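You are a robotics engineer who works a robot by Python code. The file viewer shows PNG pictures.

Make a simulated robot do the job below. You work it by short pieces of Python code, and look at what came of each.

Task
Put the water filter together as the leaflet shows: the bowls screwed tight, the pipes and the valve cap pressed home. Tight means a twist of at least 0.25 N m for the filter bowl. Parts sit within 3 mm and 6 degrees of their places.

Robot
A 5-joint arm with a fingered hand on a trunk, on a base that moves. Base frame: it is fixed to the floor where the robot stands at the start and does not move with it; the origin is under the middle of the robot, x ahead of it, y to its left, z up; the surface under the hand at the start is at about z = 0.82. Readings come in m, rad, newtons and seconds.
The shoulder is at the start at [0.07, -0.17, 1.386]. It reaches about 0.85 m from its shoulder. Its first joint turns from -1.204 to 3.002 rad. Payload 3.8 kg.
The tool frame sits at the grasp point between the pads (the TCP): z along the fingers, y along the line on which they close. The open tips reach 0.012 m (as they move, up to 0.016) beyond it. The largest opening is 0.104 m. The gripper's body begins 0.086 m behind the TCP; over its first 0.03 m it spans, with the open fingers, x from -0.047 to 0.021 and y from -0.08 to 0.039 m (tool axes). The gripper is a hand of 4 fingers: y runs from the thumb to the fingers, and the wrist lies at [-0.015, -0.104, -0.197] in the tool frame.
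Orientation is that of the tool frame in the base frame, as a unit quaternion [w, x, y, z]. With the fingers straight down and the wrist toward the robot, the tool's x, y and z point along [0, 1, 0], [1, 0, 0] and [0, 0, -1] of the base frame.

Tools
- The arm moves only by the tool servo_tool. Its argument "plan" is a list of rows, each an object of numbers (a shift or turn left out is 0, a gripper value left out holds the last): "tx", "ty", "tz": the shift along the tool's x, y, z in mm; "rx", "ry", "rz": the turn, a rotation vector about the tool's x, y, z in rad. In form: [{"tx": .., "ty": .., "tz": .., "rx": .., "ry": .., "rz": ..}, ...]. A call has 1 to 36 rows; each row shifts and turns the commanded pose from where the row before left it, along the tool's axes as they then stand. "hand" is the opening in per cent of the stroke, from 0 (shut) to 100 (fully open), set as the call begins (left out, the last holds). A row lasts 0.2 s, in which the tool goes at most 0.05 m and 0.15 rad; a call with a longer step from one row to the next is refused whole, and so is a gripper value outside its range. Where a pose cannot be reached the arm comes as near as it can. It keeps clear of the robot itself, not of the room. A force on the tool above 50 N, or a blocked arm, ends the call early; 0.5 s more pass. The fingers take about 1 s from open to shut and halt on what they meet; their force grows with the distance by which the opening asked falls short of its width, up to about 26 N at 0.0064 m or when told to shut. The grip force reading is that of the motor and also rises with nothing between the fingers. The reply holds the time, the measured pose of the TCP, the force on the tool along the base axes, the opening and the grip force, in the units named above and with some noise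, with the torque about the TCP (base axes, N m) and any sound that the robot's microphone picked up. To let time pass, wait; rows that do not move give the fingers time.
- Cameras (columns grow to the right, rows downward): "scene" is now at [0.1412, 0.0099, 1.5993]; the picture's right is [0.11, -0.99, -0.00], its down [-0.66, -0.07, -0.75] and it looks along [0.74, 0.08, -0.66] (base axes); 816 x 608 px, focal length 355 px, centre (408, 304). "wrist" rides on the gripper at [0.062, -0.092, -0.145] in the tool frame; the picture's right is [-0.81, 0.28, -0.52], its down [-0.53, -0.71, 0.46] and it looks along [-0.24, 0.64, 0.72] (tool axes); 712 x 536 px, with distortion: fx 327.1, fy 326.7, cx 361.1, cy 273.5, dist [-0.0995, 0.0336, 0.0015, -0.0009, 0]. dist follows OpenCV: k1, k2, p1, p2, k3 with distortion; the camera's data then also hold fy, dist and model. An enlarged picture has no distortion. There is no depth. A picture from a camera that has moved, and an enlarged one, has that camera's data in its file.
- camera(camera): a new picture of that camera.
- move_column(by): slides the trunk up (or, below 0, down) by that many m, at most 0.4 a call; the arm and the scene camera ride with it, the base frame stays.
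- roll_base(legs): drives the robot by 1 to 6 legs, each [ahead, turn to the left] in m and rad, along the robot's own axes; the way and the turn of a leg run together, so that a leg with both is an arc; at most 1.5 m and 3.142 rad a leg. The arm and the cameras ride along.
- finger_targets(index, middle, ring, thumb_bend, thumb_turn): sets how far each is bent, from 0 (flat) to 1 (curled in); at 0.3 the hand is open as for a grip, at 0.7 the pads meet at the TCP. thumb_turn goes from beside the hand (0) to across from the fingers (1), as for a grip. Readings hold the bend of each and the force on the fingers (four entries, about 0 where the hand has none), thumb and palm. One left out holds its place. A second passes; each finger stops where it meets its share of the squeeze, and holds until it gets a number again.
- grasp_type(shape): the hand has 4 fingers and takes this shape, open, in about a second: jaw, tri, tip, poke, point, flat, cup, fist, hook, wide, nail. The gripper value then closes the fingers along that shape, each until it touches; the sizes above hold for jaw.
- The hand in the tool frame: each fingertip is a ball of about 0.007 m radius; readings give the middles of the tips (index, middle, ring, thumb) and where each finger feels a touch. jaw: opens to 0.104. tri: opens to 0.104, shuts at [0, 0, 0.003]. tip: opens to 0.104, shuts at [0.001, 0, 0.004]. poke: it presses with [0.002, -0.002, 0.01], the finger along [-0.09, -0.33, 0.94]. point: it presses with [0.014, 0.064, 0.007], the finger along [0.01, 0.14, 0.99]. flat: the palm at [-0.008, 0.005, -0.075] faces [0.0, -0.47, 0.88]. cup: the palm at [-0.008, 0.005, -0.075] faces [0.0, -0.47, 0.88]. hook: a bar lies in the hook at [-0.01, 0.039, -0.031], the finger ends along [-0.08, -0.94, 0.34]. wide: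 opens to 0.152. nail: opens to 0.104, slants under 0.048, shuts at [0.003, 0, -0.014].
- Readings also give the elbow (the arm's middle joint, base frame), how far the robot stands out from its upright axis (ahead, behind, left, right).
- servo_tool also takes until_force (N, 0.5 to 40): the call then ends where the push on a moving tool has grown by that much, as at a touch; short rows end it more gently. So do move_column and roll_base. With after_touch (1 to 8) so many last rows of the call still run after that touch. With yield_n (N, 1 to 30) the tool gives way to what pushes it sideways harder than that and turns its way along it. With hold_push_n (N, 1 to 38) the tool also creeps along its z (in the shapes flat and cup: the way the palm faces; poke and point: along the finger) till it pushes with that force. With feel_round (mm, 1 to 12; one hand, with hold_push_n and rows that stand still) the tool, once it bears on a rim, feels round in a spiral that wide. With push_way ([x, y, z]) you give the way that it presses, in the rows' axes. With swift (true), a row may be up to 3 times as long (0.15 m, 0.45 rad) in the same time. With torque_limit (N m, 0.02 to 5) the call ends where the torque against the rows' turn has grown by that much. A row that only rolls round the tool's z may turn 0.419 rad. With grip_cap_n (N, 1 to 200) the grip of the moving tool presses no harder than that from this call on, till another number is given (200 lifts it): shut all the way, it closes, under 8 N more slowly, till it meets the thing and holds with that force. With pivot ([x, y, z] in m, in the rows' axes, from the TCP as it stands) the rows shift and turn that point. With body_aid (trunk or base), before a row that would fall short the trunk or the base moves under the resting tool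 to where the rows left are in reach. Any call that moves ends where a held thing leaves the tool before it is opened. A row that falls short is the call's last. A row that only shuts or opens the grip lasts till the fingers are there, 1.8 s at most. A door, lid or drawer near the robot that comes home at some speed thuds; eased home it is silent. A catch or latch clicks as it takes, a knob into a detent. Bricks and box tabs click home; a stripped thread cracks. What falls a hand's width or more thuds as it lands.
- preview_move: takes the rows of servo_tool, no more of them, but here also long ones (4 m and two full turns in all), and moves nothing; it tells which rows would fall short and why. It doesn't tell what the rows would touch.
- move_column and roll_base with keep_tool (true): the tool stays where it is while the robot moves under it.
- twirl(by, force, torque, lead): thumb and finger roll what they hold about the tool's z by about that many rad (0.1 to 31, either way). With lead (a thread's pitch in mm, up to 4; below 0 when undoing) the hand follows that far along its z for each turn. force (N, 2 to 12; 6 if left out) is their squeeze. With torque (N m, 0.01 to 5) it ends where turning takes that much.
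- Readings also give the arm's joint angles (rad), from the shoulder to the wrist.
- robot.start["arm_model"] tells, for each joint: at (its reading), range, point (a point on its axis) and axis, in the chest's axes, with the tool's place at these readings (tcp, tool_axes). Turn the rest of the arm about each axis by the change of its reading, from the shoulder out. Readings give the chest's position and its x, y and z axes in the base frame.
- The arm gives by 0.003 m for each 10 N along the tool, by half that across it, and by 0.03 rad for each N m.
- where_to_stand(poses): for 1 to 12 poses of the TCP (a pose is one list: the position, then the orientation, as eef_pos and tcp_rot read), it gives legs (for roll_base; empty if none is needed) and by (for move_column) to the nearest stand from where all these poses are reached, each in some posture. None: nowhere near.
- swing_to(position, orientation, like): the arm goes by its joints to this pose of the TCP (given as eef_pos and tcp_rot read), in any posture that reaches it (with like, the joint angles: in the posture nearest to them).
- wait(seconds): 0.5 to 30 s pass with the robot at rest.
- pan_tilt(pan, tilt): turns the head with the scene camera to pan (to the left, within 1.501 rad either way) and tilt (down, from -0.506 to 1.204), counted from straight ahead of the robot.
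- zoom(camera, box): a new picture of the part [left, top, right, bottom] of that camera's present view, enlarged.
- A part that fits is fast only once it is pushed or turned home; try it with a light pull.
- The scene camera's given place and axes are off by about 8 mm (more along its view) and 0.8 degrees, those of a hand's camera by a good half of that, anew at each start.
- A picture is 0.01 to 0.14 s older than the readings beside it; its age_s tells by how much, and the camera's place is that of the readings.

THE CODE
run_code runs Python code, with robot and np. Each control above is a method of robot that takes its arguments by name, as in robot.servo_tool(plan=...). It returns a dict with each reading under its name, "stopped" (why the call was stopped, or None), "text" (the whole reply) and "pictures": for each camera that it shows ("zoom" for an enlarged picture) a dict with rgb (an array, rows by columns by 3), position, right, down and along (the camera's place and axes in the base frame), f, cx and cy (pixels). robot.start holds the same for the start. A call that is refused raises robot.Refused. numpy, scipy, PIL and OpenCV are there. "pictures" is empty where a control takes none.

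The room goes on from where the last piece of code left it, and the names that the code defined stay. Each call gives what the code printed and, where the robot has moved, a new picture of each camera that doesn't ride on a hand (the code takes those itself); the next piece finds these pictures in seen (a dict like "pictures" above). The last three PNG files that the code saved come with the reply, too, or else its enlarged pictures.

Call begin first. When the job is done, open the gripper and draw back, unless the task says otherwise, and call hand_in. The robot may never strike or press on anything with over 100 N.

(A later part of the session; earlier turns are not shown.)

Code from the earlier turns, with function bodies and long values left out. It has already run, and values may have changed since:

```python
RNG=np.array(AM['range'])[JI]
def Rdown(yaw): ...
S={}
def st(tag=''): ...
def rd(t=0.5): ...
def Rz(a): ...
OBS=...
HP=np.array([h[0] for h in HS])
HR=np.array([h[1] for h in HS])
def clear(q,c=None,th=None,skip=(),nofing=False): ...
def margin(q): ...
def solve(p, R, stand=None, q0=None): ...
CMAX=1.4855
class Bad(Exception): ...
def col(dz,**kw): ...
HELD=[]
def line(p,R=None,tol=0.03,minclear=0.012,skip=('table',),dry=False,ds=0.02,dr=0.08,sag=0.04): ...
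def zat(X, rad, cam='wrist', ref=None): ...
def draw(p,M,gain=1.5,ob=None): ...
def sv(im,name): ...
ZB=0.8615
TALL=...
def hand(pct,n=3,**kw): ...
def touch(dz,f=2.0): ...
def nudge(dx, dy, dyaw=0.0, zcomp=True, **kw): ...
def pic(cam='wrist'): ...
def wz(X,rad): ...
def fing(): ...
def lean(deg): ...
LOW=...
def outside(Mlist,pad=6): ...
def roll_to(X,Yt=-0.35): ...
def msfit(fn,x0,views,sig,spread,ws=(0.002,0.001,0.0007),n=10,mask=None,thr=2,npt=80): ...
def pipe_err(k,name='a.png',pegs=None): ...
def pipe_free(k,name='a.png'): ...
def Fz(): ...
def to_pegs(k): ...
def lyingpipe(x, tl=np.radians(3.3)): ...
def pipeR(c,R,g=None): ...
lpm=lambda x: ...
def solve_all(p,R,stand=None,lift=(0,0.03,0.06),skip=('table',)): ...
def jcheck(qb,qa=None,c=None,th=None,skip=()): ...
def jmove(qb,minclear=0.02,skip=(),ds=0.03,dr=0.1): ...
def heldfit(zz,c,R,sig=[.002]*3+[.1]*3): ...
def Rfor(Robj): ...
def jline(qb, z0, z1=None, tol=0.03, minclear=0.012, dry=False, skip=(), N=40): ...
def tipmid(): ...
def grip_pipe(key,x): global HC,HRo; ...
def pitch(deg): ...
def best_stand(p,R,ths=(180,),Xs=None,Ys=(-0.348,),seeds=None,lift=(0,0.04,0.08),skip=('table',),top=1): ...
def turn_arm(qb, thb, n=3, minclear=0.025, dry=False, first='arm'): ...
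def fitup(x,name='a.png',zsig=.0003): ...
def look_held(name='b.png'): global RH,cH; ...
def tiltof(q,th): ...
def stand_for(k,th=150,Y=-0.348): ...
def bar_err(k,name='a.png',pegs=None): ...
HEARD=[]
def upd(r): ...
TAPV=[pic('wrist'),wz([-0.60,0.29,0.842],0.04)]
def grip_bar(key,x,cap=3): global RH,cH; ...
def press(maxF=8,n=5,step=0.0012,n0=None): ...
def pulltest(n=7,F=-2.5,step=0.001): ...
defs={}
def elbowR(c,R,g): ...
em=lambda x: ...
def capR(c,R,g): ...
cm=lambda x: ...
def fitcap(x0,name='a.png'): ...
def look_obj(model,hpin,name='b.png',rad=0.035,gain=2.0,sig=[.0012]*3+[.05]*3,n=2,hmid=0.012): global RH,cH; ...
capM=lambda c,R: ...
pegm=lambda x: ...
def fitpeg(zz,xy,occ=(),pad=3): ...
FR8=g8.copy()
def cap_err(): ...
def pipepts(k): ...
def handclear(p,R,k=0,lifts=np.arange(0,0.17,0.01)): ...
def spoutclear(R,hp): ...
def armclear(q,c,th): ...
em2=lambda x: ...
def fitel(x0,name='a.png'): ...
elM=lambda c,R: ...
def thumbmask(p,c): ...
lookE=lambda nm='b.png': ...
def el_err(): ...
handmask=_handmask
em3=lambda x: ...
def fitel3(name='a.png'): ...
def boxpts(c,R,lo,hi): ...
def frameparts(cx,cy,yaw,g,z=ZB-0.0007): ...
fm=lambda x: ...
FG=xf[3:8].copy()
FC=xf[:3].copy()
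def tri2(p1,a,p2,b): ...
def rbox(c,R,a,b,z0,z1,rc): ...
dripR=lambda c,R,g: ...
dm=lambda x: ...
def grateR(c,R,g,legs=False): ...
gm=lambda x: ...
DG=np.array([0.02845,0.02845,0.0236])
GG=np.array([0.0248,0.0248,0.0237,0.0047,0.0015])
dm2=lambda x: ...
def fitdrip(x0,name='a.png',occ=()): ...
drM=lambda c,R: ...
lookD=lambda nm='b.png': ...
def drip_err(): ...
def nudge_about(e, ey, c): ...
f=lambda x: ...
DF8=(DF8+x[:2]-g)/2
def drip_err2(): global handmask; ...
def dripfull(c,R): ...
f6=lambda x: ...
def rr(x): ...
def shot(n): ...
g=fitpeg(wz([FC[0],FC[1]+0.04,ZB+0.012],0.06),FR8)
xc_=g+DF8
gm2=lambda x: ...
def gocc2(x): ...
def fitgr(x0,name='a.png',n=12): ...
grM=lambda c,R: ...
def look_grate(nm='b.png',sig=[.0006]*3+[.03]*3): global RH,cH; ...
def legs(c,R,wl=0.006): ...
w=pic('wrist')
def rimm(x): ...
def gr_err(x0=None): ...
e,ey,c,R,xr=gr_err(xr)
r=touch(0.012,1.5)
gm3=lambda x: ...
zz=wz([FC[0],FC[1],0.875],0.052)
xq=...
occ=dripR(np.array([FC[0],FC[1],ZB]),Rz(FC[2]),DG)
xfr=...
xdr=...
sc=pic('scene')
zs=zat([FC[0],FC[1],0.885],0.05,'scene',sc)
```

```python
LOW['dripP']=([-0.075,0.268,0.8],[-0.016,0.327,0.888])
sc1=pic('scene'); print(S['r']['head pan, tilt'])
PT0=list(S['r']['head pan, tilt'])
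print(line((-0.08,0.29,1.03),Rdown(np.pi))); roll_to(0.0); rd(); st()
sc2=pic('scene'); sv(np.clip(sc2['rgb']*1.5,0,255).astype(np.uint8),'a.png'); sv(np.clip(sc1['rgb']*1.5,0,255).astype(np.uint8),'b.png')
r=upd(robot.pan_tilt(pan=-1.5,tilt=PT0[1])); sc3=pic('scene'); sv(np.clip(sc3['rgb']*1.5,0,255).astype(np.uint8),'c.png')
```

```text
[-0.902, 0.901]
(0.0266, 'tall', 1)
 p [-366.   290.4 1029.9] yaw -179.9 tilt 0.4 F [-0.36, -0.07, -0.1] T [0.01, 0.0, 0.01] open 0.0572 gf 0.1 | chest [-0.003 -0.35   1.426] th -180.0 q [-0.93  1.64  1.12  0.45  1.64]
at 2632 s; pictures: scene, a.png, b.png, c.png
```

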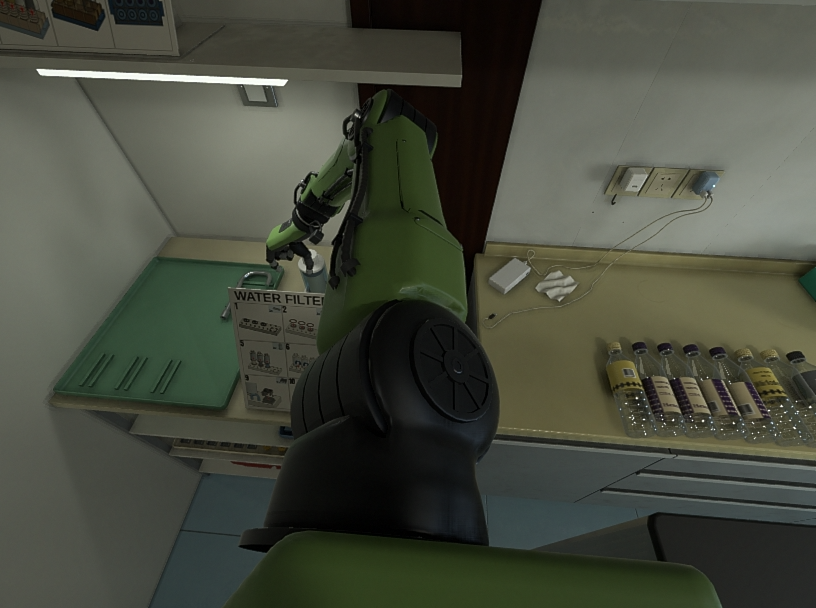

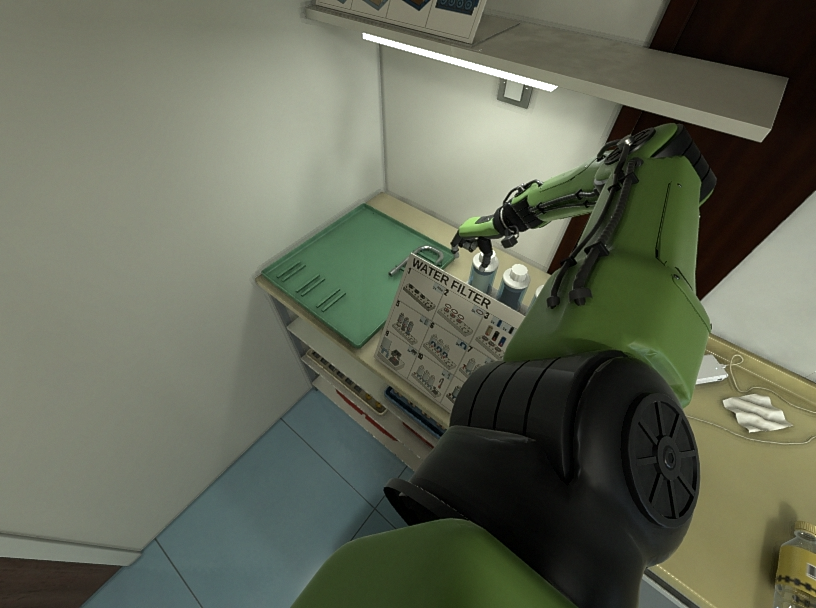

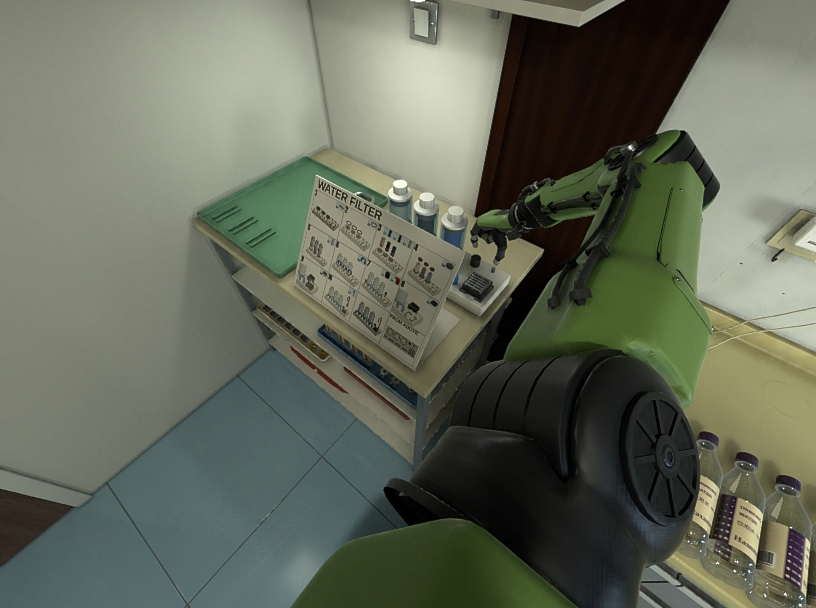

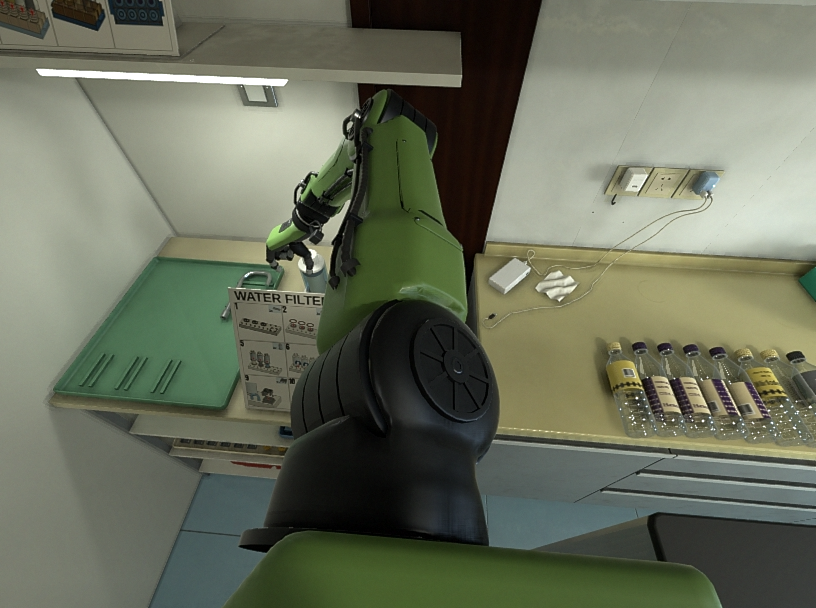

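```python
upd(robot.pan_tilt(pan=PT0[0],tilt=PT0[1]))
print(list(defs.keys()))
for k in ['solve','solve_all','best_stand','clear','armclear','spheres','fk','margin','line','jline','turn_arm','jmove','roll_to','drive','Rdown','lean','pitch','touch','press','nudge','nudge_about','vmove','col']:
    if k in defs: print(defs[k]); print('#----')
```

```text
.2])]\n    for th in ths:\n        for Y in Ys:\n            for X in (np.arange(max(-0.6,p[0]-0.1),p[0]+0.5,0.04) if Xs is None else Xs):\n                for q0 in seeds:\n                    s=solve(p,R,(X,Y,np.radians(th)),q0)\n                    if s is None or margin(s[0])<0.04 or s[1]+max(lift)>CMAX: continue\n                    c=min(clear(s[0],[X,Y,s[1]+dz],np.radians(th),skip=skip) for dz in lift)\n                    out.append((round(min(c[0],0.02)+0.1*s[2]+0.05*min(margin(s[0]),0.15),4),c,round(X,3),Y,th,round(s[1],2),round(s[2],3),np.round(s[0],2))); break\n    out.sort(key=lambda b:-b[0]); return out[:top]")
#----
('code15', "def clear(q,c=None,th=None,skip=(),nofing=False):\n    c=S['c'] if c is None else np.array(c); th=S['th'] if th is None else th\n    P,r=spheres(q,c,th); \n    if nofing: P=P[16:];r=r[16:]\n    best=(9,None,None)\n    for k,f in list(OBS.items())+list(TMP.items()):\n        if k in skip: continue\n        d=f(P)-r; i=d.argmin()\n        if d[i]<best[0]: best=(round(float(d[i]),4),k,int(i)+16*nofing)\n    return best")
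#----
('code27', 'def spheres(q,c,th):\n    p,R,pts,axs=fk(q,True)\n    P=np.vstack([p+HP@R.T,seg(pts[3],pts[2],8),seg(pts[2],pts[1],6)]+[p+R@np.array(h[0]) for h in HELD])\n    r=np.r_[HR,np.linspace(0.042,0.06,8),np.full(6,0.07),[h[1] for h in HELD]]\n    return P@Rz(th).T+c,r')
#----
('code9', 'def fk(q,full=False):\n    R=np.eye(3);t=np.zeros(3);pts=[];axs=[]\n    for i in range(5):\n        if full: pts.append(R@PT[i]+t);axs.append(R@AX[i])\n        Ri=rod(AX[i],q[i]-Q0[i]); ti=PT[i]-Ri@PT[i]\n        t=R@ti+t; R=R@Ri\n    if full: return R@TCP0+t,R@R0,np.array(pts),np.array(axs)\n    return R@TCP0+t,R@R0')
#----
('code21', 'def margin(q): return float(min((q-RNG[:,0]).min(),(RNG[:,1]-q).min()))')
#----
('code27', "def line(p,R=None,tol=0.03,minclear=0.012,skip=('table',),dry=False,ds=0.02,dr=0.08,sag=0.04):\n    R=S['R'] if R is None else (Rdown(np.radians(R)) if np.isscalar(R) else R)\n    qs,cs=plan_line(p,R,ds,dr)\n    if cs.max()>CMAX+sag+0.002: raise Bad('trunk too high %.3f'%cs.max())\n    cs=np.minimum(cs,CMAX)\n    segs=[];i=0\n    while i<len(qs)-1:\n        j=i+1\n        while j<len(qs)-1 and np.ptp(cs[i:j+2])<=tol: j+=1\n        segs.append((i,j,cs[i:j+1].max()));i=j\n    worst=(9,)\n    for i,j,c in segs:\n        for k in range(i,j+1):\n            for cz in (c,cs[k]):\n                if k==0 and cz==cs[0]: continue\n                worst=min(worst,clear(qs[k],[S['c'][0],S['c'][1],cz],skip=skip),key=lambda b:b[0])\n    if worst[0]<minclear: raise Bad('clearance %s'%(worst,))\n    if dry: return worst,cs.min(),cs.max(),qs[-1]\n    for i,j,c in segs:\n        if abs(c-S['c'][2])>0.001:\n            r=col(c-S['c'][2])\n            if r['stopped']: st(); raise Bad('stopped')\n        path=[S['q']]\n        for q in qs[i+1:j+1]: path+=jpath(path[-1],q,0.04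,0.12)[1:]\n        r=run_rows(jrows(path))\n        if r['stopped'] or np.abs(S['q']-qs[j]).max()>0.06: st(); raise Bad('stopped/short')\n    r=col(min(p[2]-S['p'][2],CMAX-S['c'][2]))\n    if r['stopped']: st(); raise Bad('stopped')\n    return worst")
#----
('code154', "def jline(qb,z0,z1=None,tol=0.03,minclear=0.012,dry=False,skip=(),N=40):\n    # joint path; the trunk keeps the TCP between z(t) and z(t)+tol\n    z1=z0 if z1 is None else z1; qa=S['q'].copy(); qb=np.array(qb,float); ts=np.linspace(0,1,N+1); qs=[qa+(qb-qa)*t for t in ts]\n    cs=np.array([z0+(z1-z0)*t-fk(q)[0][2] for q,t in zip(qs,ts)]); sag=cs.max()-CMAX; cs=np.minimum(cs,CMAX); segs=[];i=0\n    while i<N:\n        j=i+1\n        while j<N and np.ptp(cs[i:j+2])<=tol: j+=1\n        segs.append((i,j,cs[i:j+1].max())); i=j\n    worst=min((clear(qs[k],[S['c'][0],S['c'][1],c],skip=skip) for i,j,c in segs for k in range(max(i,1),j+1)),key=lambda b:b[0])\n    if dry: return worst,round(sag,3),len(segs),np.round([Rz(S['th'])@fk(q)[0]+[*S['c'][:2],c] for q,c in zip(qs[::8],cs[::8])],3)\n    if worst[0]<minclear: raise Bad('clearance %s'%(worst,))\n    for i,j,c in segs:\n        r=col(c-S['c'][2])\n        if r['stopped']: st(); raise Bad('stopped')\n        r=run_rows(jrows(jpath(S['q'],qs[j],0.03,0.1)))\n        if r['stopped'] or np.abs(S['q']-qs[j]).max()>0.08: st(); raise Bad('stopped/short')\n    return worst")
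#----
('code168', "def turn_arm(qb,thb,n=3,minclear=0.025,dry=False,first='arm'):\n    # staircase of arm moves and base turns at the present trunk height\n    qa=S['q'].copy(); tha=S['th']; d=wrap(np.radians(thb)-tha); qb=np.array(qb,float)\n    ta=[0]+[(k+0.5)/n for k in range(n)]+[1]; steps=[]\n    for k in range(n):\n        steps+=[('a',ta[k+1]),('b',(k+1)/n)]\n    steps+=[('a',1)]\n    worst=(9,);u=v=0;tr=[]\n    for kind,t in steps:\n        for s_ in np.linspace(0,1,8)[1:]:\n            uu=u+(t-u)*s_ if kind=='a' else u; vv=v+(t-v)*s_ if kind=='b' else v\n            worst=min(worst,clear(qa+(qb-qa)*uu,S['c'],tha+d*vv),key=lambda b:b[0])\n        if kind=='a': u=t\n        else: v=t\n        tr.append(Rz(tha+d*v)@fk(qa+(qb-qa)*u)[0]+S['c'])\n    if dry: return worst,np.round(tr,3)\n    if worst[0]<minclear: raise Bad('clearance %s'%(worst,))\n    for kind,t in steps:\n        if kind=='a': jmove(qa+(qb-qa)*t,minclear=minclear*0.5)\n        else: drive([[0,wrap(tha+d*t-S['th'])]],minclear=minclear*0.5)\n    return worst")
#----
('code149', "def jmove(qb,minclear=0.02,skip=(),ds=0.03,dr=0.1):\n    qb=np.array(qb,float); w=jcheck(qb,skip=skip)\n    if w[0]<minclear: raise Bad('clearance %s'%(w,))\n    r=run_rows(jrows(jpath(S['q'],qb,ds,dr)))\n    if r['stopped'] or np.abs(S['q']-qb).max()>0.08: st(); raise Bad('stopped/short')\n    return w")
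#----
('code91', "def roll_to(X,Yt=-0.35):\n    dx=X-S['c'][0]\n    if abs(dx)<0.01: return\n    if abs(dx)>0.15 and abs(wrap(S['th']-np.pi))<0.1:\n        want=np.pi+np.clip(np.arctan((Yt-S['c'][1])/dx),-0.05,0.05); a=wrap(want-S['th'])\n        if abs(a)>0.012: drive([[0,a]],minclear=0.015)\n    drive([[(X-S['c'][0])/np.cos(S['th']),0]],minclear=0.018)")
#----
('code22', "def drive(legs,minclear=0.025):\n    w,bw,c,th=sweep(legs)\n    if w[0]<minclear or bw<0.325: raise Bad('drive clearance %s %s'%(w,bw))\n    r=upd(robot.roll_base(legs=[[float(a),float(t)] for a,t in legs])); e=extra(r)\n    if e: print(e)\n    if r['stopped']: st(); raise Bad('drive stopped')\n    return r")
#----
('code9', 'def Rdown(yaw):\n    # yaw = azimuth of tool y\n    y=np.array([np.cos(yaw),np.sin(yaw),0]);z=np.array([0,0,-1.]);return np.array([np.cross(y,z),y,z]).T')
#----
('code52', 'def lean(deg): return rod([0,1,0],np.radians(-deg))')
#----
('code164', 'def pitch(deg): return rod([1,0,0],np.radians(deg))')
#----
('code38', 'def touch(dz,f=2.0):\n    r=col(-abs(dz),until_force=f); return r')
#----
('code189', 'def press(maxF=8,n=5,step=0.0012,n0=None):\n    n0=len(HEARD) if n0 is None else n0\n    for k in range(n):\n        if len(HEARD)>n0 or Fz()>maxF: break\n        col(-step); rd(); st()\n    return HEARD[n0:]')
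#----
('code39', "def nudge(dx,dy,dyaw=0.0,zcomp=True,**kw):\n    # relative move by the arm; the trunk makes up the change of height\n    q0=S['q']; p0,Ra=fk(q0); d=Rz(-S['th'])@np.array([dx,dy,0])\n    s=ik_xy((p0+d)[:2],Rz(dyaw)@Ra,q0)\n    if s is None: raise Bad('no IK')\n    dz=s[1]-p0[2]\n    if zcomp and dz<-0.0002: col(-dz)\n    r=run_rows(jrows(jpath(q0,s[0]))+[Z],**kw)\n    if zcomp and dz>0.0002: col(-dz)\n    return dz")
#----
('code22', "def vmove(z,minclear=0.005,skip=('table',),**kw):\n    dz=z-S['p'][2]\n    if S['c'][2]+dz>CMAX+0.002: raise Bad('trunk too high')\n    w=min((clear(S['q'],S['c']+[0,0,dz*t],skip=skip) for t in np.linspace(0.1,1,12)),key=lambda b:b[0])\n    if w[0]<minclear: raise Bad('clearance %s'%(w,))\n    return col(dz,**kw)")
#----
('code22', "def col(dz,**kw):\n    while abs(dz)>0.39:\n        col(np.sign(dz)*0.39,**kw); dz-=np.sign(dz)*0.39\n    if abs(dz)<0.0002: return S['r']\n    r=upd(robot.move_column(by=float(dz),**kw)); e=extra(r)\n    if e: print(e)\n    return r")
#----
at 2634 s; pictures: scene
```

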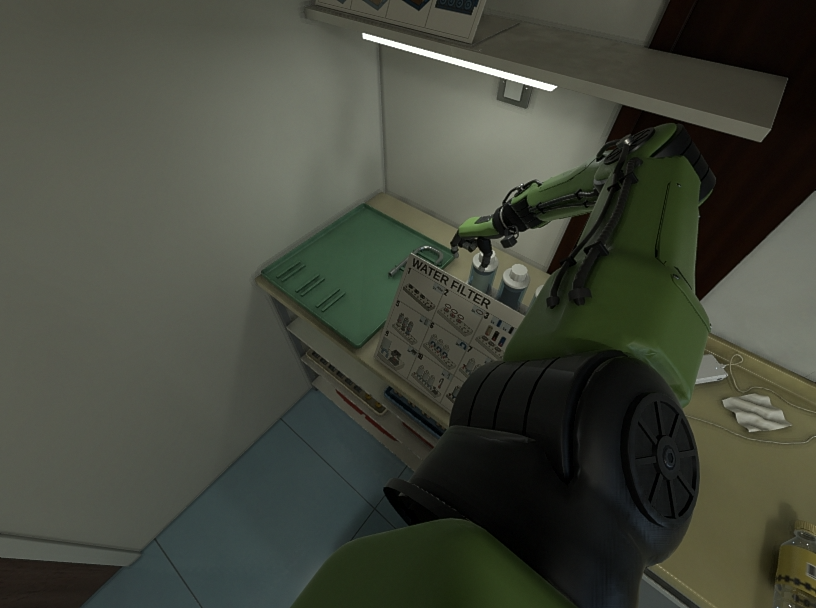

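```python
from PIL import Image
Image.fromarray(TAPV[0]['rgb']).save('/tmp/tap0.png'); Image.fromarray(TAPV[1]['rgb']).save('/tmp/tap1.png')
z=robot.zoom(camera='scene',box=[370,245,540,400])
Image.fromarray(z['pictures']['zoom']['rgb']).save('/tmp/leaf.png')
import inspect
for k in OBS: print(k)
print([k for k in defs if k in ('OBS','TMP','TALL','LOW')])
print(TALL); print(LOW)
print(np.round(HP,3),HR)
```

```text
leaf
stand
shelf
wall
back
cab
counter
table
[]
{'s2': ((np.float64(-0.169), np.float64(0.3571)), 0.034, 0.99), 'k2': ((np.float64(-0.169), np.float64(0.3571)), 0.02, 1.015), 's1': ((np.float64(-0.2586), np.float64(0.358)), 0.034, 0.99), 'k1': ((np.float64(-0.2586), np.float64(0.358)), 0.02, 1.015), 's0': ((np.float64(-0.3487), np.float64(0.3584)), 0.034, 0.99), 'k0': ((np.float64(-0.3487), np.float64(0.3584)), 0.02, 1.015)}
{'tap': ([-0.613, 0.27, 0.8], [-0.51, 0.46, 0.852]), 'pA': ([np.float64(-0.15631758677591454), 0.272, 0.8], [np.float64(-0.09331758677591453), 0.29, 0.908]), 'pB': ([np.float64(-0.2470254077556133), 0.273, 0.8], [np.float64(-0.1840254077556133), 0.293, 0.908]), 'pC': ([np.float64(-0.33761227746330325), 0.274, 0.8], [np.float64(-0.2746122774633033), 0.294, 0.908]), 'valve': ([-0.112, 0.359, 0.8], [-0.084, 0.387, 0.886]), 'el': ([-0.394, 0.275, 0.8], [-0.366, 0.294, 0.886]), 'dripP': ([-0.075, 0.268, 0.8], [-0.016, 0.327, 0.888])}
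[[ 0.     0.035  0.004]
 [ 0.003  0.036 -0.017]
 [ 0.005  0.037 -0.039]
 [ 0.008  0.039 -0.06 ]
 [-0.009 -0.005 -0.047]
 [-0.01   0.007 -0.051]
 [-0.011  0.018 -0.056]
 [-0.012  0.03  -0.06 ]
 [-0.025 -0.008 -0.056]
 [-0.027  0.005 -0.057]
 [-0.03   0.017 -0.059]
 [-0.032  0.03  -0.06 ]
 [ 0.    -0.037  0.004]
 [ 0.    -0.041 -0.018]
 [ 0.    -0.044 -0.039]
 [ 0.    -0.048 -0.06 ]
 [ 0.     0.025 -0.085]
 [ 0.     0.002 -0.098]
 [ 0.    -0.022 -0.112]
 [ 0.    -0.045 -0.125]
 [-0.025  0.025 -0.085]
 [-0.025  0.002 -0.098]
 [-0.025 -0.022 -0.112]
 [-0.025 -0.045 -0.125]
 [ 0.    -0.045 -0.085]
 [-0.015 -0.06  -0.14 ]
 [-0.015 -0.082 -0.168]
 [-0.015 -0.104 -0.197]
 [ 0.064 -0.103 -0.16 ]] [0.008 0.01  0.011 0.012 0.008 0.01  0.011 0.012 0.008 0.01  0.011 0.012 0.009 0.011 0.014 0.017 0.022 0.022 0.022 0.022 0.022 0.022 0.022 0.022
 0.022 0.042 0.042 0.042 0.019]
at 2634 s; pictures: tap0.png, tap1.png, leaf.png
```

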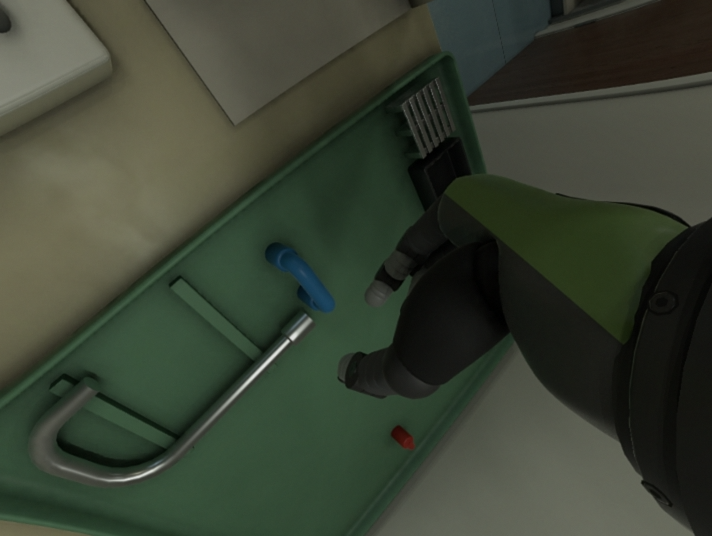

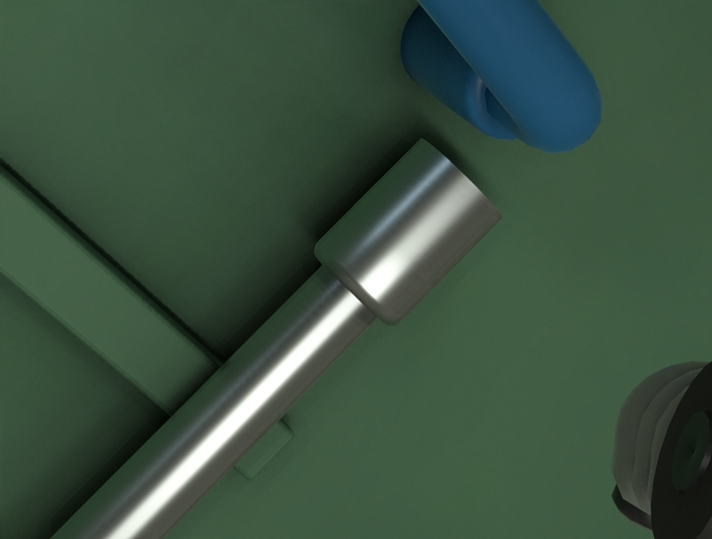

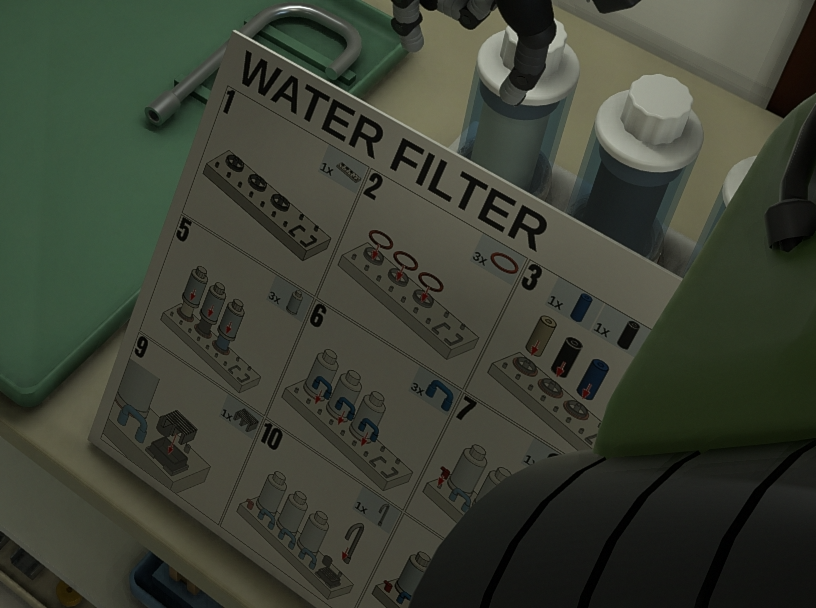

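```python
print(defs.get('OBS'))
import time
rng=np.random.default_rng(0)
SEED2=[rng.uniform(RNG[:,0],RNG[:,1]) for _ in range(14)]
def allsol(p,R,stand,seeds=SEED2,skip=()):
    out=[]
    for q0 in seeds:
        s=solve(p,R,stand,q0)
        if s is None or margin(s[0])<0.04 or s[1]>CMAX or any(np.abs(s[0]-o[3]).max()<0.02 for o in out): continue
        out.append((clear(s[0],[*stand[:2],s[1]],stand[2],skip=skip),round(float(s[2]),3),round(float(s[1]),2),np.round(s[0],2)))
    return out
pg=np.array([FR8[0],FR8[1],ZB+0.115])
t0=time.time()
for name,Rm in [('Q0',Rdown(np.pi)@lean(90)),('Q-15',Rdown(np.radians(165))@lean(90)),('F',Rdown(np.radians(90))@lean(-90))]:
    print(name,np.round(Rm,2).tolist())
    for th in (180,150,120,90):
        for X in (-0.3,-0.15,0,0.15,0.3):
            for o in allsol(pg,Rm,(X,-0.35,np.radians(th)),SEED2[:8]): print('  ',th,X,o)
print(time.time()-t0)
print(robot.start['text'][:1500])
```

```text
None
Q0 [[-0.0, -1.0, 0.0], [-0.0, 0.0, 1.0], [-1.0, 0.0, -0.0]]
   180 0.15 ((-0.1232, 'table', 37), 0.121, 0.62, array([ 2.16,  1.01,  1.36, -1.7 , -2.06]))
   180 0.3 ((-0.0835, 'counter', 38), 0.091, 0.64, array([ 1.85,  0.94,  1.29, -1.45, -1.8 ]))
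   150 0.3 ((-0.1385, 'counter', 38), 0.032, 0.7, array([ 1.56,  0.4 ,  1.33, -1.32, -1.57]))
   150 0.3 ((-0.1796, 'counter', 37), 0.046, 0.99, array([ 0.69,  0.59,  1.79, -1.  , -1.13]))
   120 -0.3 ((-0.027, 'counter', 34), 0.095, 0.64, array([0.1 , 2.26, 0.96, 0.77, 0.69]))
   120 -0.3 ((-0.0013, 'counter', 28), 0.091, 1.35, array([-0.1 ,  0.89,  0.96,  0.77, -0.69]))
   120 -0.15 ((-0.0053, 'counter', 35), 0.045, 0.72, array([0.11, 2.29, 1.58, 0.16, 0.72]))
   120 -0.15 ((-0.0013, 'counter', 28), 0.043, 1.26, array([-0.11,  0.86,  1.58,  0.16, -0.72]))
Q-15 [[-0.0, -0.97, 0.26], [-0.0, 0.26, 0.97], [-1.0, 0.0, -0.0]]
   180 -0.15 ((-0.0851, 'table', 39), 0.126, 0.76, array([ 2.57,  1.36,  1.64, -1.96, -2.54]))
   180 0.15 ((-0.1076, 'table', 37), 0.102, 0.66, array([ 1.76,  1.19,  1.58, -1.64, -1.74]))
   180 0.3 ((-0.1306, 'counter', 38), 0.063, 0.74, array([ 1.24,  1.21,  1.58, -1.46, -1.26]))
   150 -0.15 ((-0.1455, 'table', 37), 0.105, 0.56, array([ 2.32,  0.82,  1.16, -1.72, -2.09]))
   150 0.15 ((0.0054, 'leaf', 27), 0.035, 1.02, array([-0.45,  2.08,  2.07, -1.28,  0.66]))
   120 -0.3 ((-0.0193, 'leaf', 30), 0.053, 1.45, array([ 0.2 ,  0.61,  0.44,  0.89, -0.97]))
   120 -0.15 ((0.0054, 'leaf', 27), 0.028, 0.94, array([-0.04,  1.87,  2.07, -0.64,  0.3 ]))
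   120 0 ((-0.048, 'table', 37), 0.016, 0.53, array([ 2.1 ,  0.16,  0.79, -1.31, -1.65]))
   120 0 ((-0.0871, 'counter', 34), 0.044, 1.1, array([ 0.38,  0.36,  1.97, -0.81, -1.24]))
F [[-0.0, 0.0, -1.0], [0.0, 1.0, 0.0], [1.0, 0.0, -0.0]]
   180 0.15 ((-0.0696, 'counter', 32), 0.116, 0.6, array([ 2.65,  1.01,  0.91, -1.69,  0.73]))
   180 0.3 ((-0.1256, 'counter', 37), 0.084, 0.56, array([ 2.49,  0.9 ,  0.65, -1.34,  0.9 ]))
   150 0 ((-0.1008, 'counter', 33), 0.082, 0.54, array([-0.12,  2.34,  0.21,  1.19, -2.36]))
   150 0 ((0.0195, 'counter', 29), 0.084, 1.38, array([0.12, 0.8 , 0.21, 1.19, 2.36]))
   150 0.15 ((-0.143, 'counter', 37), 0.05, 0.54, array([-0.15,  2.45,  0.64,  0.74, -2.25]))
   150 0.15 ((0.0195, 'counter', 29), 0.051, 1.38, array([0.15, 0.69, 0.64, 0.74, 2.25]))
8.39754033088684
time_s: 0.0
eef_pos: [0.4707, -0.3892, 1.0279]
tcp_rot: [0.0, 0.707, 0.707, 0.0]
ft_force: [0.2, -0.3, 0.0]
torque: [-0.03, 0.0, -0.01]
opening: 0.1038
gripper_force: 0.1
shape: jaw
bend: [0.3, 0.3, 0.3, 0.3, 0.97]
finger forces: [0.1, 0.0, 0.1, 0.0, 0.0, 0.1]
fingertips: [[0.0063, 0.0588, 0.0031], [-0.0109, 0.0593, 0.0037], [-0.0274, 0.0586, 0.0005], [-0.0006, -0.0592, 0.002]]
joint angles: [-0.925, 2.11, 0.0, 1.911, 0.0, -0.34, 2.11]
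elbow: [0.2309, -0.4613, 1.4674]
trunk travel left (down, up): [-0.839, 0.101]
robot x, y, heading: [-0.0012, 0.005, 0.003]
stands out: [0.547, 0.272, 0.309, 0.536]
chest position: [0.0005, -0.0012, 1.3861]
chest axes: [[1.0, 0.0, 0.0], [0.0, 1.0, 0.0003], [0.0, -0.0003, 1.0]]
head pan, tilt: [0.113, 0.728]
at 2634 s; pictures: none, as the robot has not moved
```

```python
qQ=np.array([-0.1,0.89,0.96,0.77,-0.69])
t0=time.time()
pg=np.array([FR8[0],FR8[1],ZB+0.12])
for Y in (-0.35,-0.39):
  for th in (135,125,115,105):
    for X in (-0.35,-0.28,-0.2,-0.12):
        ok=[]
        for dl in range(-20,41,10):
            s=solve(pg,Rdown(np.radians(180+dl))@lean(90),(X,Y,np.radians(th)),qQ)
            if s is None or margin(s[0])<0.04 or s[1]>CMAX: continue
            c=clear(s[0],[X,Y,s[1]],np.radians(th))
            ok.append('%d:%.2f/%.2f/%.3f%s'%(dl,s[1],s[2],c[0],c[1][:2]))
        if ok: print(Y,th,X,ok)
print(time.time()-t0)
print(best_stand(np.array([-0.603,0.385,0.845]),Rdown(np.pi),skip=('table','low'),top=4))
```

```text
-0.35 135 -0.35 ['20:1.25/0.11/-0.002le', '30:1.13/0.06/-0.021le']
-0.35 135 -0.28 ['10:1.39/0.11/-0.001co', '20:1.33/0.13/-0.001co', '30:1.26/0.11/-0.001co', '40:1.16/0.08/-0.001co']
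-0.35 135 -0.2 ['0:1.47/0.07/0.003co', '10:1.43/0.09/-0.001co', '20:1.37/0.12/-0.001co', '30:1.31/0.13/-0.001co', '40:1.24/0.12/-0.001co']
-0.35 135 -0.12 ['10:1.44/0.08/-0.001co', '20:1.38/0.11/-0.001co', '30:1.32/0.14/-0.001co', '40:1.25/0.13/-0.001co']
-0.35 125 -0.35 ['-10:1.43/0.08/-0.009le', '0:1.38/0.10/0.003co', '10:1.31/0.13/-0.001co', '20:1.23/0.12/-0.001co', '30:1.11/0.07/-0.001co']
-0.35 125 -0.28 ['-10:1.46/0.06/-0.003le', '0:1.41/0.08/0.003co', '10:1.34/0.12/-0.001co', '20:1.28/0.14/-0.001co', '30:1.19/0.11/-0.001co', '40:1.04/0.03/-0.001co']
-0.35 125 -0.2 ['0:1.42/0.07/0.003co', '10:1.34/0.10/-0.001co', '20:1.28/0.13/-0.001co', '30:1.21/0.12/-0.001co', '40:1.11/0.07/-0.001co']
-0.35 125 -0.12 ['0:1.39/0.05/0.003co', '10:1.29/0.08/-0.001co', '20:1.23/0.10/-0.001co', '30:1.17/0.10/-0.001co', '40:1.05/0.03/-0.001co']
-0.35 115 -0.35 ['-20:1.44/0.05/-0.034le', '-10:1.35/0.07/0.005le', '0:1.27/0.10/0.003co', '10:1.20/0.11/-0.001co', '20:1.08/0.05/-0.001co']
-0.35 115 -0.28 ['-20:1.47/0.04/-0.031le', '-10:1.35/0.05/0.012le', '0:1.26/0.08/0.003co', '10:1.19/0.10/-0.001co', '20:1.10/0.07/-0.001co']
-0.35 115 -0.2 ['-10:1.27/0.02/0.021le', '0:1.14/0.03/0.003co', '10:1.09/0.04/-0.001co']
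-0.39 135 -0.35 ['10:1.27/0.13/-0.001co', '20:1.17/0.09/-0.001co']
-0.39 135 -0.28 ['0:1.39/0.09/0.003co', '10:1.34/0.12/-0.001co', '20:1.27/0.13/-0.001co', '30:1.17/0.09/-0.001co']
-0.39 135 -0.2 ['0:1.44/0.07/0.003co', '10:1.38/0.10/-0.001co', '20:1.32/0.13/-0.001co', '30:1.25/0.13/-0.001co', '40:1.14/0.08/-0.001co']
-0.39 135 -0.12 ['0:1.46/0.06/0.003co', '10:1.39/0.08/-0.001co', '20:1.32/0.11/-0.001co', '30:1.25/0.14/-0.001co', '40:1.17/0.10/-0.001co']
-0.39 125 -0.35 ['-20:1.42/0.07/-0.041le', '-10:1.38/0.08/-0.006le', '0:1.32/0.10/0.003co', '10:1.24/0.12/-0.001co', '20:1.13/0.08/-0.001co']
-0.39 125 -0.28 ['-10:1.42/0.06/0.000le', '0:1.35/0.09/0.003co', '10:1.28/0.11/-0.001co', '20:1.19/0.11/-0.001co', '30:1.03/0.02/-0.001co']
-0.39 125 -0.2 ['-10:1.44/0.04/0.006le', '0:1.35/0.06/0.003co', '10:1.27/0.09/-0.001co', '20:1.20/0.11/-0.001co', '30:1.09/0.06/-0.001co']
-0.39 125 -0.12 ['-10:1.46/0.03/0.011le', '0:1.29/0.04/0.003co', '10:1.19/0.05/-0.001co', '20:1.12/0.06/-0.001co']
-0.39 115 -0.35 ['-20:1.37/0.04/-0.030le', '-10:1.25/0.06/0.009le', '0:1.16/0.07/0.003co']
-0.39 115 -0.28 ['-20:1.40/0.03/-0.027le', '-10:1.20/0.03/0.020le', '0:1.11/0.04/0.003co']
-0.39 115 -0.2 ['-20:1.44/0.02/-0.025le']
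-0.39 115 -0.12 ['-20:1.20/0.04/-0.015co']
2.781003713607788
[(np.float64(0.0335), (0.0261, 'leaf', 34), np.float64(-0.56), -0.348, 180, np.float64(1.24), np.float64(0.06), array([-0.93,  1.2 ,  0.28,  1.3 ,  1.2 ])), (np.float64(0.0322), (0.0176, 'leaf', 34), np.float64(-0.52), -0.348, 180, np.float64(1.25), np.float64(0.071), array([-0.93,  1.24,  0.4 ,  1.17,  1.24])), (np.float64(0.0309), (0.0153, 'leaf', 35), np.float64(-0.4), -0.348, 180, np.float64(1.24), np.float64(0.081), array([-0.93,  1.41,  0.63,  0.94,  1.41])), (np.float64(0.0298), (0.0143, 'leaf', 35), np.float64(-0.44), -0.348, 180, np.float64(1.25), np.float64(0.08), array([-0.93,  1.34,  0.57,  1.  ,  1.34]))]
at 2634 s; pictures: none, as the robot has not moved
```

```python
t0=time.time()
SD=[np.array(s) for s in ([-0.9,1.6,1.1,0.45,1.6],[-0.1,0.89,0.96,0.77,-0.69],[-0.9,0.9,0.5,1.0,-0.2],[-0.5,1.2,1.2,0.5,-1.2],[-1.0,2.3,1.5,0.6,0.0])]
def scan(p,R,ths,Xs,Ys=(-0.36,),skip=(),seeds=SD):
    out=[]
    for Y in Ys:
        for th in ths:
            for X in Xs:
                for o in allsol(p,R,(X,Y,np.radians(th)),seeds,skip): out.append((th,round(float(X),2),Y)+o)
    out.sort(key=lambda o:-(min(o[3][0],0.02)+0.1*o[4])); return out
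pg=np.array([FR8[0],FR8[1],ZB+0.125])
for a in (20,30,45):
    for psi in (-90,-70):
        o=scan(pg,Rdown(np.radians(180+psi))@lean(90-a),(70,90,110,130),(-0.6,-0.45,-0.3,-0.15),seeds=SD[1:4])
        print('P',a,psi,len(o),o[:2])
print(time.time()-t0)
for yaw in (90,200,215,230,245,270):
    sa=np.radians(yaw+90 if yaw>100 else 0); p=np.array([FR8[0]+0.04*np.cos(sa),FR8[1]+0.04*np.sin(sa),1.04])
    o=scan(p,Rdown(np.radians(yaw)),(100,125,150,180,200),(-0.3,-0.1,0.1,0.3),seeds=SD[:3])
    print('top',yaw,len(o),o[:3])
print(time.time()-t0)
```

```text
P 20 -90 0 []
P 20 -70 0 []
P 30 -90 0 []
P 30 -70 0 []
P 45 -90 0 []
P 45 -70 2 [(130, -0.6, -0.36, (0.0285, 'leaf', 30), 0.05, 1.31, array([-0.91,  1.5 ,  0.7 ,  0.04,  1.28])), (110, -0.45, -0.36, (0.0196, 'leaf', 30), 0.023, 1.46, array([ 0.45,  0.63,  0.75, -0.45, -0.33]))]
5.524981498718262
top 90 0 []
top 200 4 [(150, -0.1, -0.36, (0.0794, 'tall', 0), 0.077, 1.37, array([-1.05,  1.7 ,  0.75,  1.3 ,  0.96])), (180, 0.1, -0.36, (0.0794, 'tall', 0), 0.076, 1.44, array([-1.  ,  1.34,  0.55,  1.23,  1.06])), (150, 0.1, -0.36, (0.0794, 'tall', 0), 0.068, 1.28, array([-0.86,  2.03,  1.01,  1.1 ,  1.33]))]
top 215 2 [(180, 0.1, -0.36, (0.0914, 'tall', 0), 0.049, 1.37, array([-1.07,  1.43,  0.37,  1.56,  0.91])), (150, 0.1, -0.36, (0.0914, 'tall', 0), 0.016, 1.18, array([-0.84,  2.14,  0.73,  1.54,  1.22]))]
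top 230 0 []
top 245 0 []
top 270 0 []
12.270489931106567
at 2634 s; pictures: none, as the robot has not moved
```

```python
print(line([-0.25,0.30,1.08],180,dry=True))
line([-0.25,0.30,1.08],180); st()
roll_to(-0.33); st()
w=pic('wrist') if 'pic' in globals() else None
print(type(w)); print(defs['pic'][1]); print(defs['wz'][1]); print(defs['zat'][1]); print(defs['draw'][1]); print(defs['sv'][1]); print(defs['fit'][1]);print(defs['lathe'][1]); print(defs['proj'][1])
```

```text
Traceback (most recent call last):
  File "code256", line 1, in <module>
    print(line([-0.25,0.30,1.08],180,dry=True))
          ~~~~^^^^^^^^^^^^^^^^^^^^^^^^^^^^^^^^
  File "code27", line 12, in line
    if cs.max()>CMAX+sag+0.002: raise Bad('trunk too high %.3f'%cs.max())
                                ^^^^^^^^^^^^^^^^^^^^^^^^^^^^^^^^^^^^^^^^^
Bad: trunk too high 1.549
at 2634 s; pictures: none, as the robot has not moved
```

```python
roll_to(-0.26); st()
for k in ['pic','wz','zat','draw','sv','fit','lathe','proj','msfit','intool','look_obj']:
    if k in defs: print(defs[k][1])
for X in (-0.55,-0.5,-0.46):
    try: print(X,line([X,0.30,1.0],180,dry=True))
    except Bad as e: print(X,e)
```

```text
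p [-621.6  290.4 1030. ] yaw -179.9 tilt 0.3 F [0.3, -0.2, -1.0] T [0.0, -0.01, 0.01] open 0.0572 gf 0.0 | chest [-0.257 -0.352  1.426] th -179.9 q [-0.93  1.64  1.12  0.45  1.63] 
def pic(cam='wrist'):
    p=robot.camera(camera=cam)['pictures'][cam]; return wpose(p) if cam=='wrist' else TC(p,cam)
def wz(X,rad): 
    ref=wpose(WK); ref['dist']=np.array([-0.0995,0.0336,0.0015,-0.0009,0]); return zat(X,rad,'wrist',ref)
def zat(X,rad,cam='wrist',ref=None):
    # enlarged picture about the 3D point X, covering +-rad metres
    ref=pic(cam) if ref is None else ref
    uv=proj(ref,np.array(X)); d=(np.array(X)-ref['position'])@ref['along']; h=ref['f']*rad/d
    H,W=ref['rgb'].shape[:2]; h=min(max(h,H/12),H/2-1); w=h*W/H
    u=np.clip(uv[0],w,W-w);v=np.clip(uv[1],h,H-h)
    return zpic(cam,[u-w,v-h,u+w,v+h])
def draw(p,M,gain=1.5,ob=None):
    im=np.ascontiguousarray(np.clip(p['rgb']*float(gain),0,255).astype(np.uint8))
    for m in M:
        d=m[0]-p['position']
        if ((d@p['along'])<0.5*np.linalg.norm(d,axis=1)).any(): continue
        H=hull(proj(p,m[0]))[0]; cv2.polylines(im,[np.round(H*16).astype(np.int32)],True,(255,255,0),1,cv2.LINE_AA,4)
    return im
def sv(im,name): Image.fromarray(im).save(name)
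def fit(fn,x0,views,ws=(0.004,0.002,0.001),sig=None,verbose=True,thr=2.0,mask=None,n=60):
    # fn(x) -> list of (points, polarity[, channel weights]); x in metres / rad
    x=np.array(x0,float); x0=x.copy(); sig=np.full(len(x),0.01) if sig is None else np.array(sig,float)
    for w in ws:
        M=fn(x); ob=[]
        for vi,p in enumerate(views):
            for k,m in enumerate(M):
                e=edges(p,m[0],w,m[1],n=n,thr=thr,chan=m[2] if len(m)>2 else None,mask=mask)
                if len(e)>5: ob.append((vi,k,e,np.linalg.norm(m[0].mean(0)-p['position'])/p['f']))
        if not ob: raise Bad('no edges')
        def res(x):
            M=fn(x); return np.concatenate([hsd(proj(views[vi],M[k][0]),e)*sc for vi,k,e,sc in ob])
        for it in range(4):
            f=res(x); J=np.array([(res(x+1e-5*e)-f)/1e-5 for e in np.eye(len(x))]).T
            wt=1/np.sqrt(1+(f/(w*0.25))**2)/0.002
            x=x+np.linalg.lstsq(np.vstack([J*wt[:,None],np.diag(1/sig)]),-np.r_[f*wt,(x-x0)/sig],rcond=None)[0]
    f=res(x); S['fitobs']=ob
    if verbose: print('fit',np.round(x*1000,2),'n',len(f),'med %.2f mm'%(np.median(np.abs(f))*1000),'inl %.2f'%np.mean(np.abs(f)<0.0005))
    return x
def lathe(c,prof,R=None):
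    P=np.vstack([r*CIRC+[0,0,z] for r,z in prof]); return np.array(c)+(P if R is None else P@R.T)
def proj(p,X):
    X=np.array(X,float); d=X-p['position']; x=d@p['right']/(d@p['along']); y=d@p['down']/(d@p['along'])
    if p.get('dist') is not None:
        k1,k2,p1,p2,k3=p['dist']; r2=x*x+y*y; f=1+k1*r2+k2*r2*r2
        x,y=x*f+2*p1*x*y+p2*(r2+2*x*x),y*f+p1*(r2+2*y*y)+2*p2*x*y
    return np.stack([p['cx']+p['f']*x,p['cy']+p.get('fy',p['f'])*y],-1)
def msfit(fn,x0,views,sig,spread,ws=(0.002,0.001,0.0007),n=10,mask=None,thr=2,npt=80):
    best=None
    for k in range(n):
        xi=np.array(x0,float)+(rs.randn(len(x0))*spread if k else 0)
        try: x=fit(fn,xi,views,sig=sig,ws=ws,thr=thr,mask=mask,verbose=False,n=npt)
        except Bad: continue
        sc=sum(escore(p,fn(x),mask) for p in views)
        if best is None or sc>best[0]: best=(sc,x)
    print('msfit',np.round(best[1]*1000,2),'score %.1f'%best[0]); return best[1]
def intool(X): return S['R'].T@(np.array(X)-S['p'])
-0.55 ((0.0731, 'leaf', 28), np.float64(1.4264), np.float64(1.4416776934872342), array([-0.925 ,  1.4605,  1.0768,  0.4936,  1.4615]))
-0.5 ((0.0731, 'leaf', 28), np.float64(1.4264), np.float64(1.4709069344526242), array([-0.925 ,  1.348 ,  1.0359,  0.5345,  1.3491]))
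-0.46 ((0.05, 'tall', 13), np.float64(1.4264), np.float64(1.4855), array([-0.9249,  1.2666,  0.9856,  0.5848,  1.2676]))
at 2636 s; pictures: scene
```

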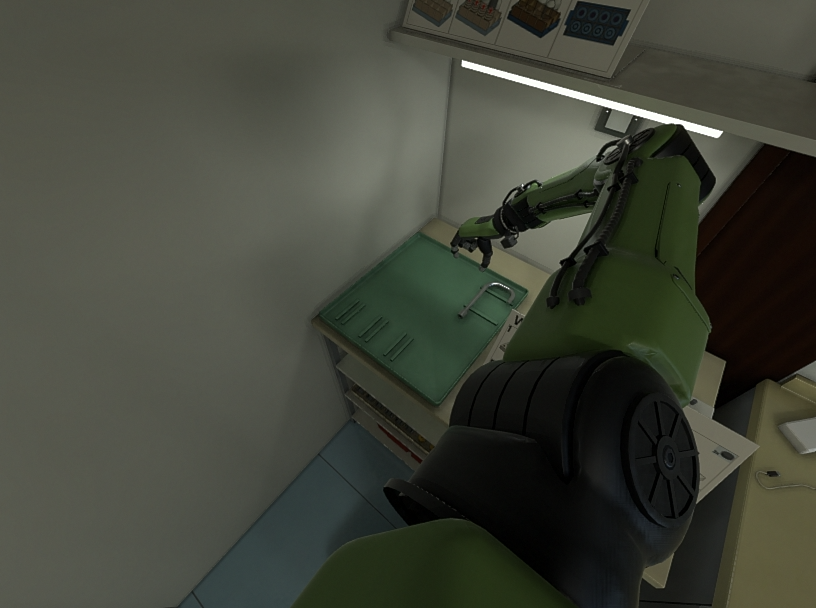

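```python
line([-0.53,0.30,0.93],180); st()
v1=pic('wrist'); v1z=wz([-0.565,0.365,0.842],0.11)
sv(np.clip(v1['rgb']*1.6,0,255).astype(np.uint8),'/tmp/a.png'); sv(np.clip(v1z['rgb']*1.6,0,255).astype(np.uint8),'/tmp/b.png')
scp=pic('scene'); s1=zat([-0.565,0.365,0.842],0.13,'scene',scp); sv(np.clip(s1['rgb']*1.6,0,255).astype(np.uint8),'/tmp/c.png')
```

```text
p [-534.   300.3  930. ] yaw 179.7 tilt 0.4 F [-0.9, 0.5, -1.6] T [-0.02, 0.03, 0.02] open 0.0572 gf 0.0 | chest [-0.26  -0.351  1.384] th -179.9 q [-0.93  1.42  1.07  0.5   1.43]
at 2640 s; pictures: scene, a.png, b.png, c.png
```

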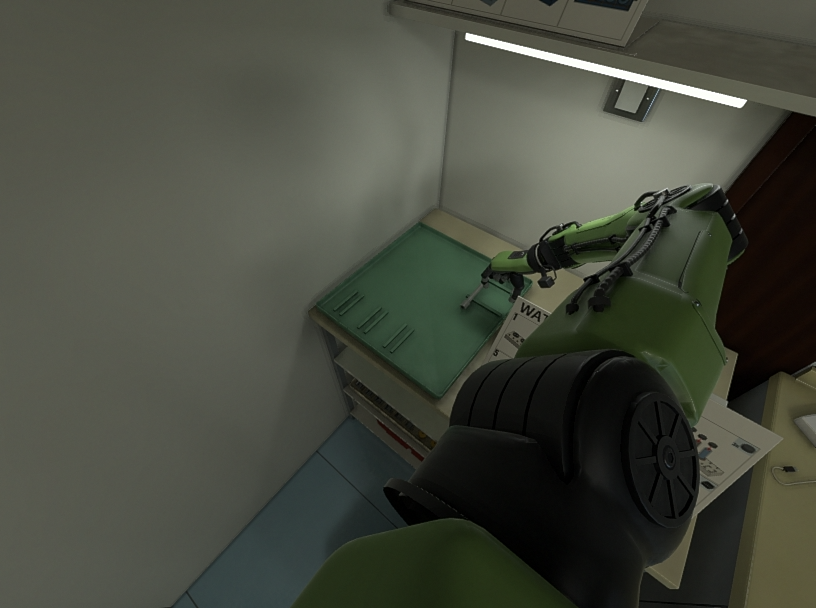

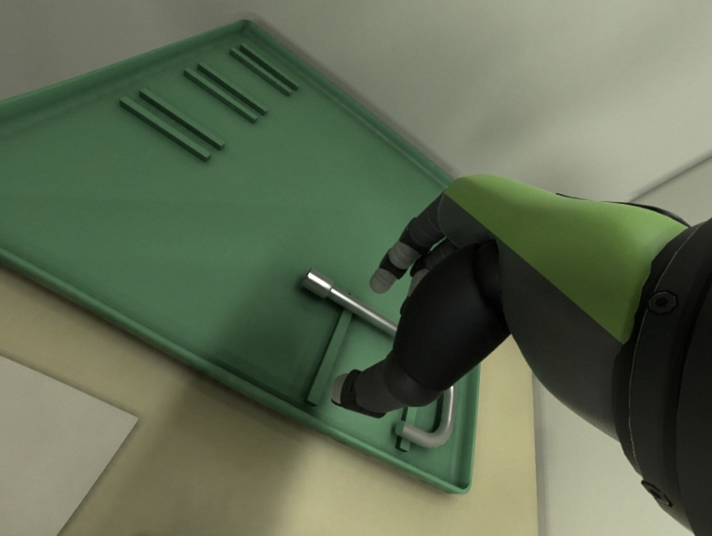

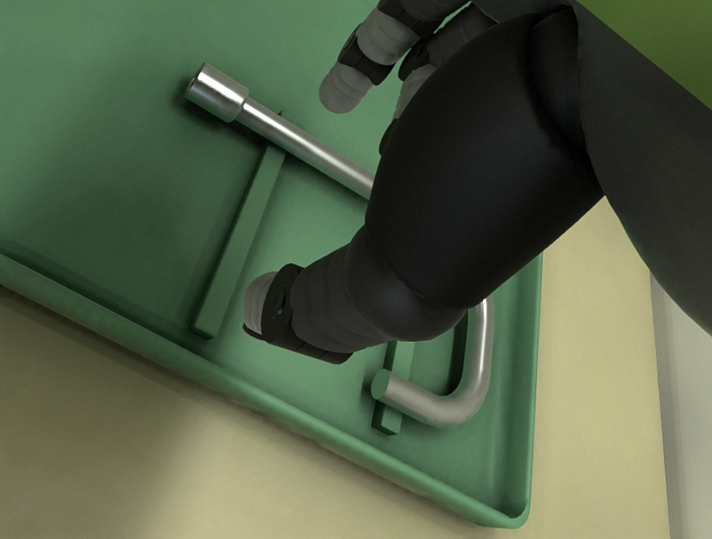

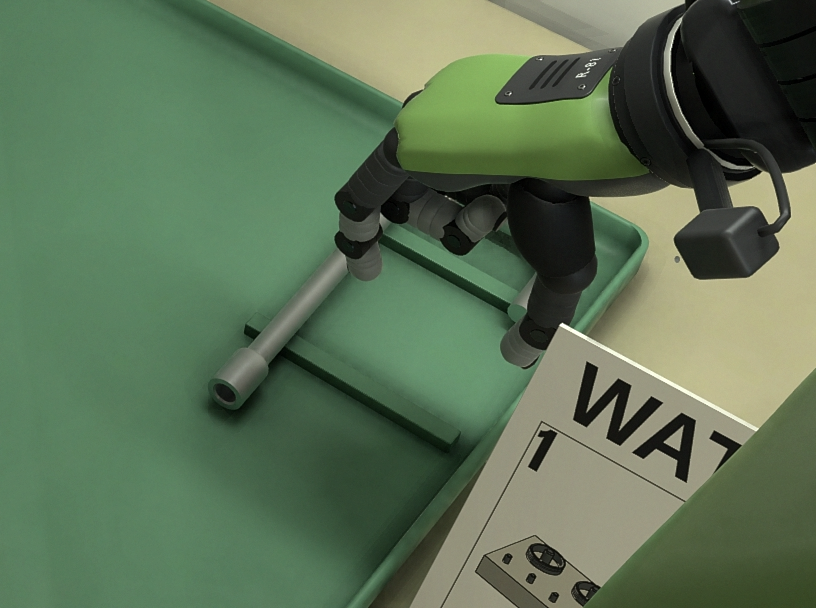

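```python
roll_to(-0.38)
print(line([-0.64,0.41,0.95],180,dry=True))
line([-0.64,0.41,0.95],180); st()
v2=pic('wrist'); v2z=wz([-0.565,0.365,0.842],0.11)
sv(np.clip(v2['rgb']*1.6,0,255).astype(np.uint8),'/tmp/a.png'); sv(np.clip(v2z['rgb']*1.6,0,255).astype(np.uint8),'/tmp/b.png')
scp=pic('scene'); s2=zat([-0.565,0.365,0.842],0.11,'scene',scp); sv(np.clip(s2['rgb']*1.6,0,255).astype(np.uint8),'/tmp/c.png')
```

```text
((0.0647, 'leaf', 37), np.float64(1.2439559974266285), np.float64(1.3854), array([-0.9251,  1.5793,  0.4462,  1.123 ,  1.582 ]))
 p [-641.   409.9  950.8] yaw 180.0 tilt 0.4 F [-0.3, -0.5, -0.1] T [0.01, 0.01, -0.01] open 0.0572 gf 0.2 | chest [-0.384 -0.351  1.246] th -179.8 q [-0.93  1.58  0.45  1.12  1.59]
at 2650 s; pictures: scene, a.png, b.png, c.png
```

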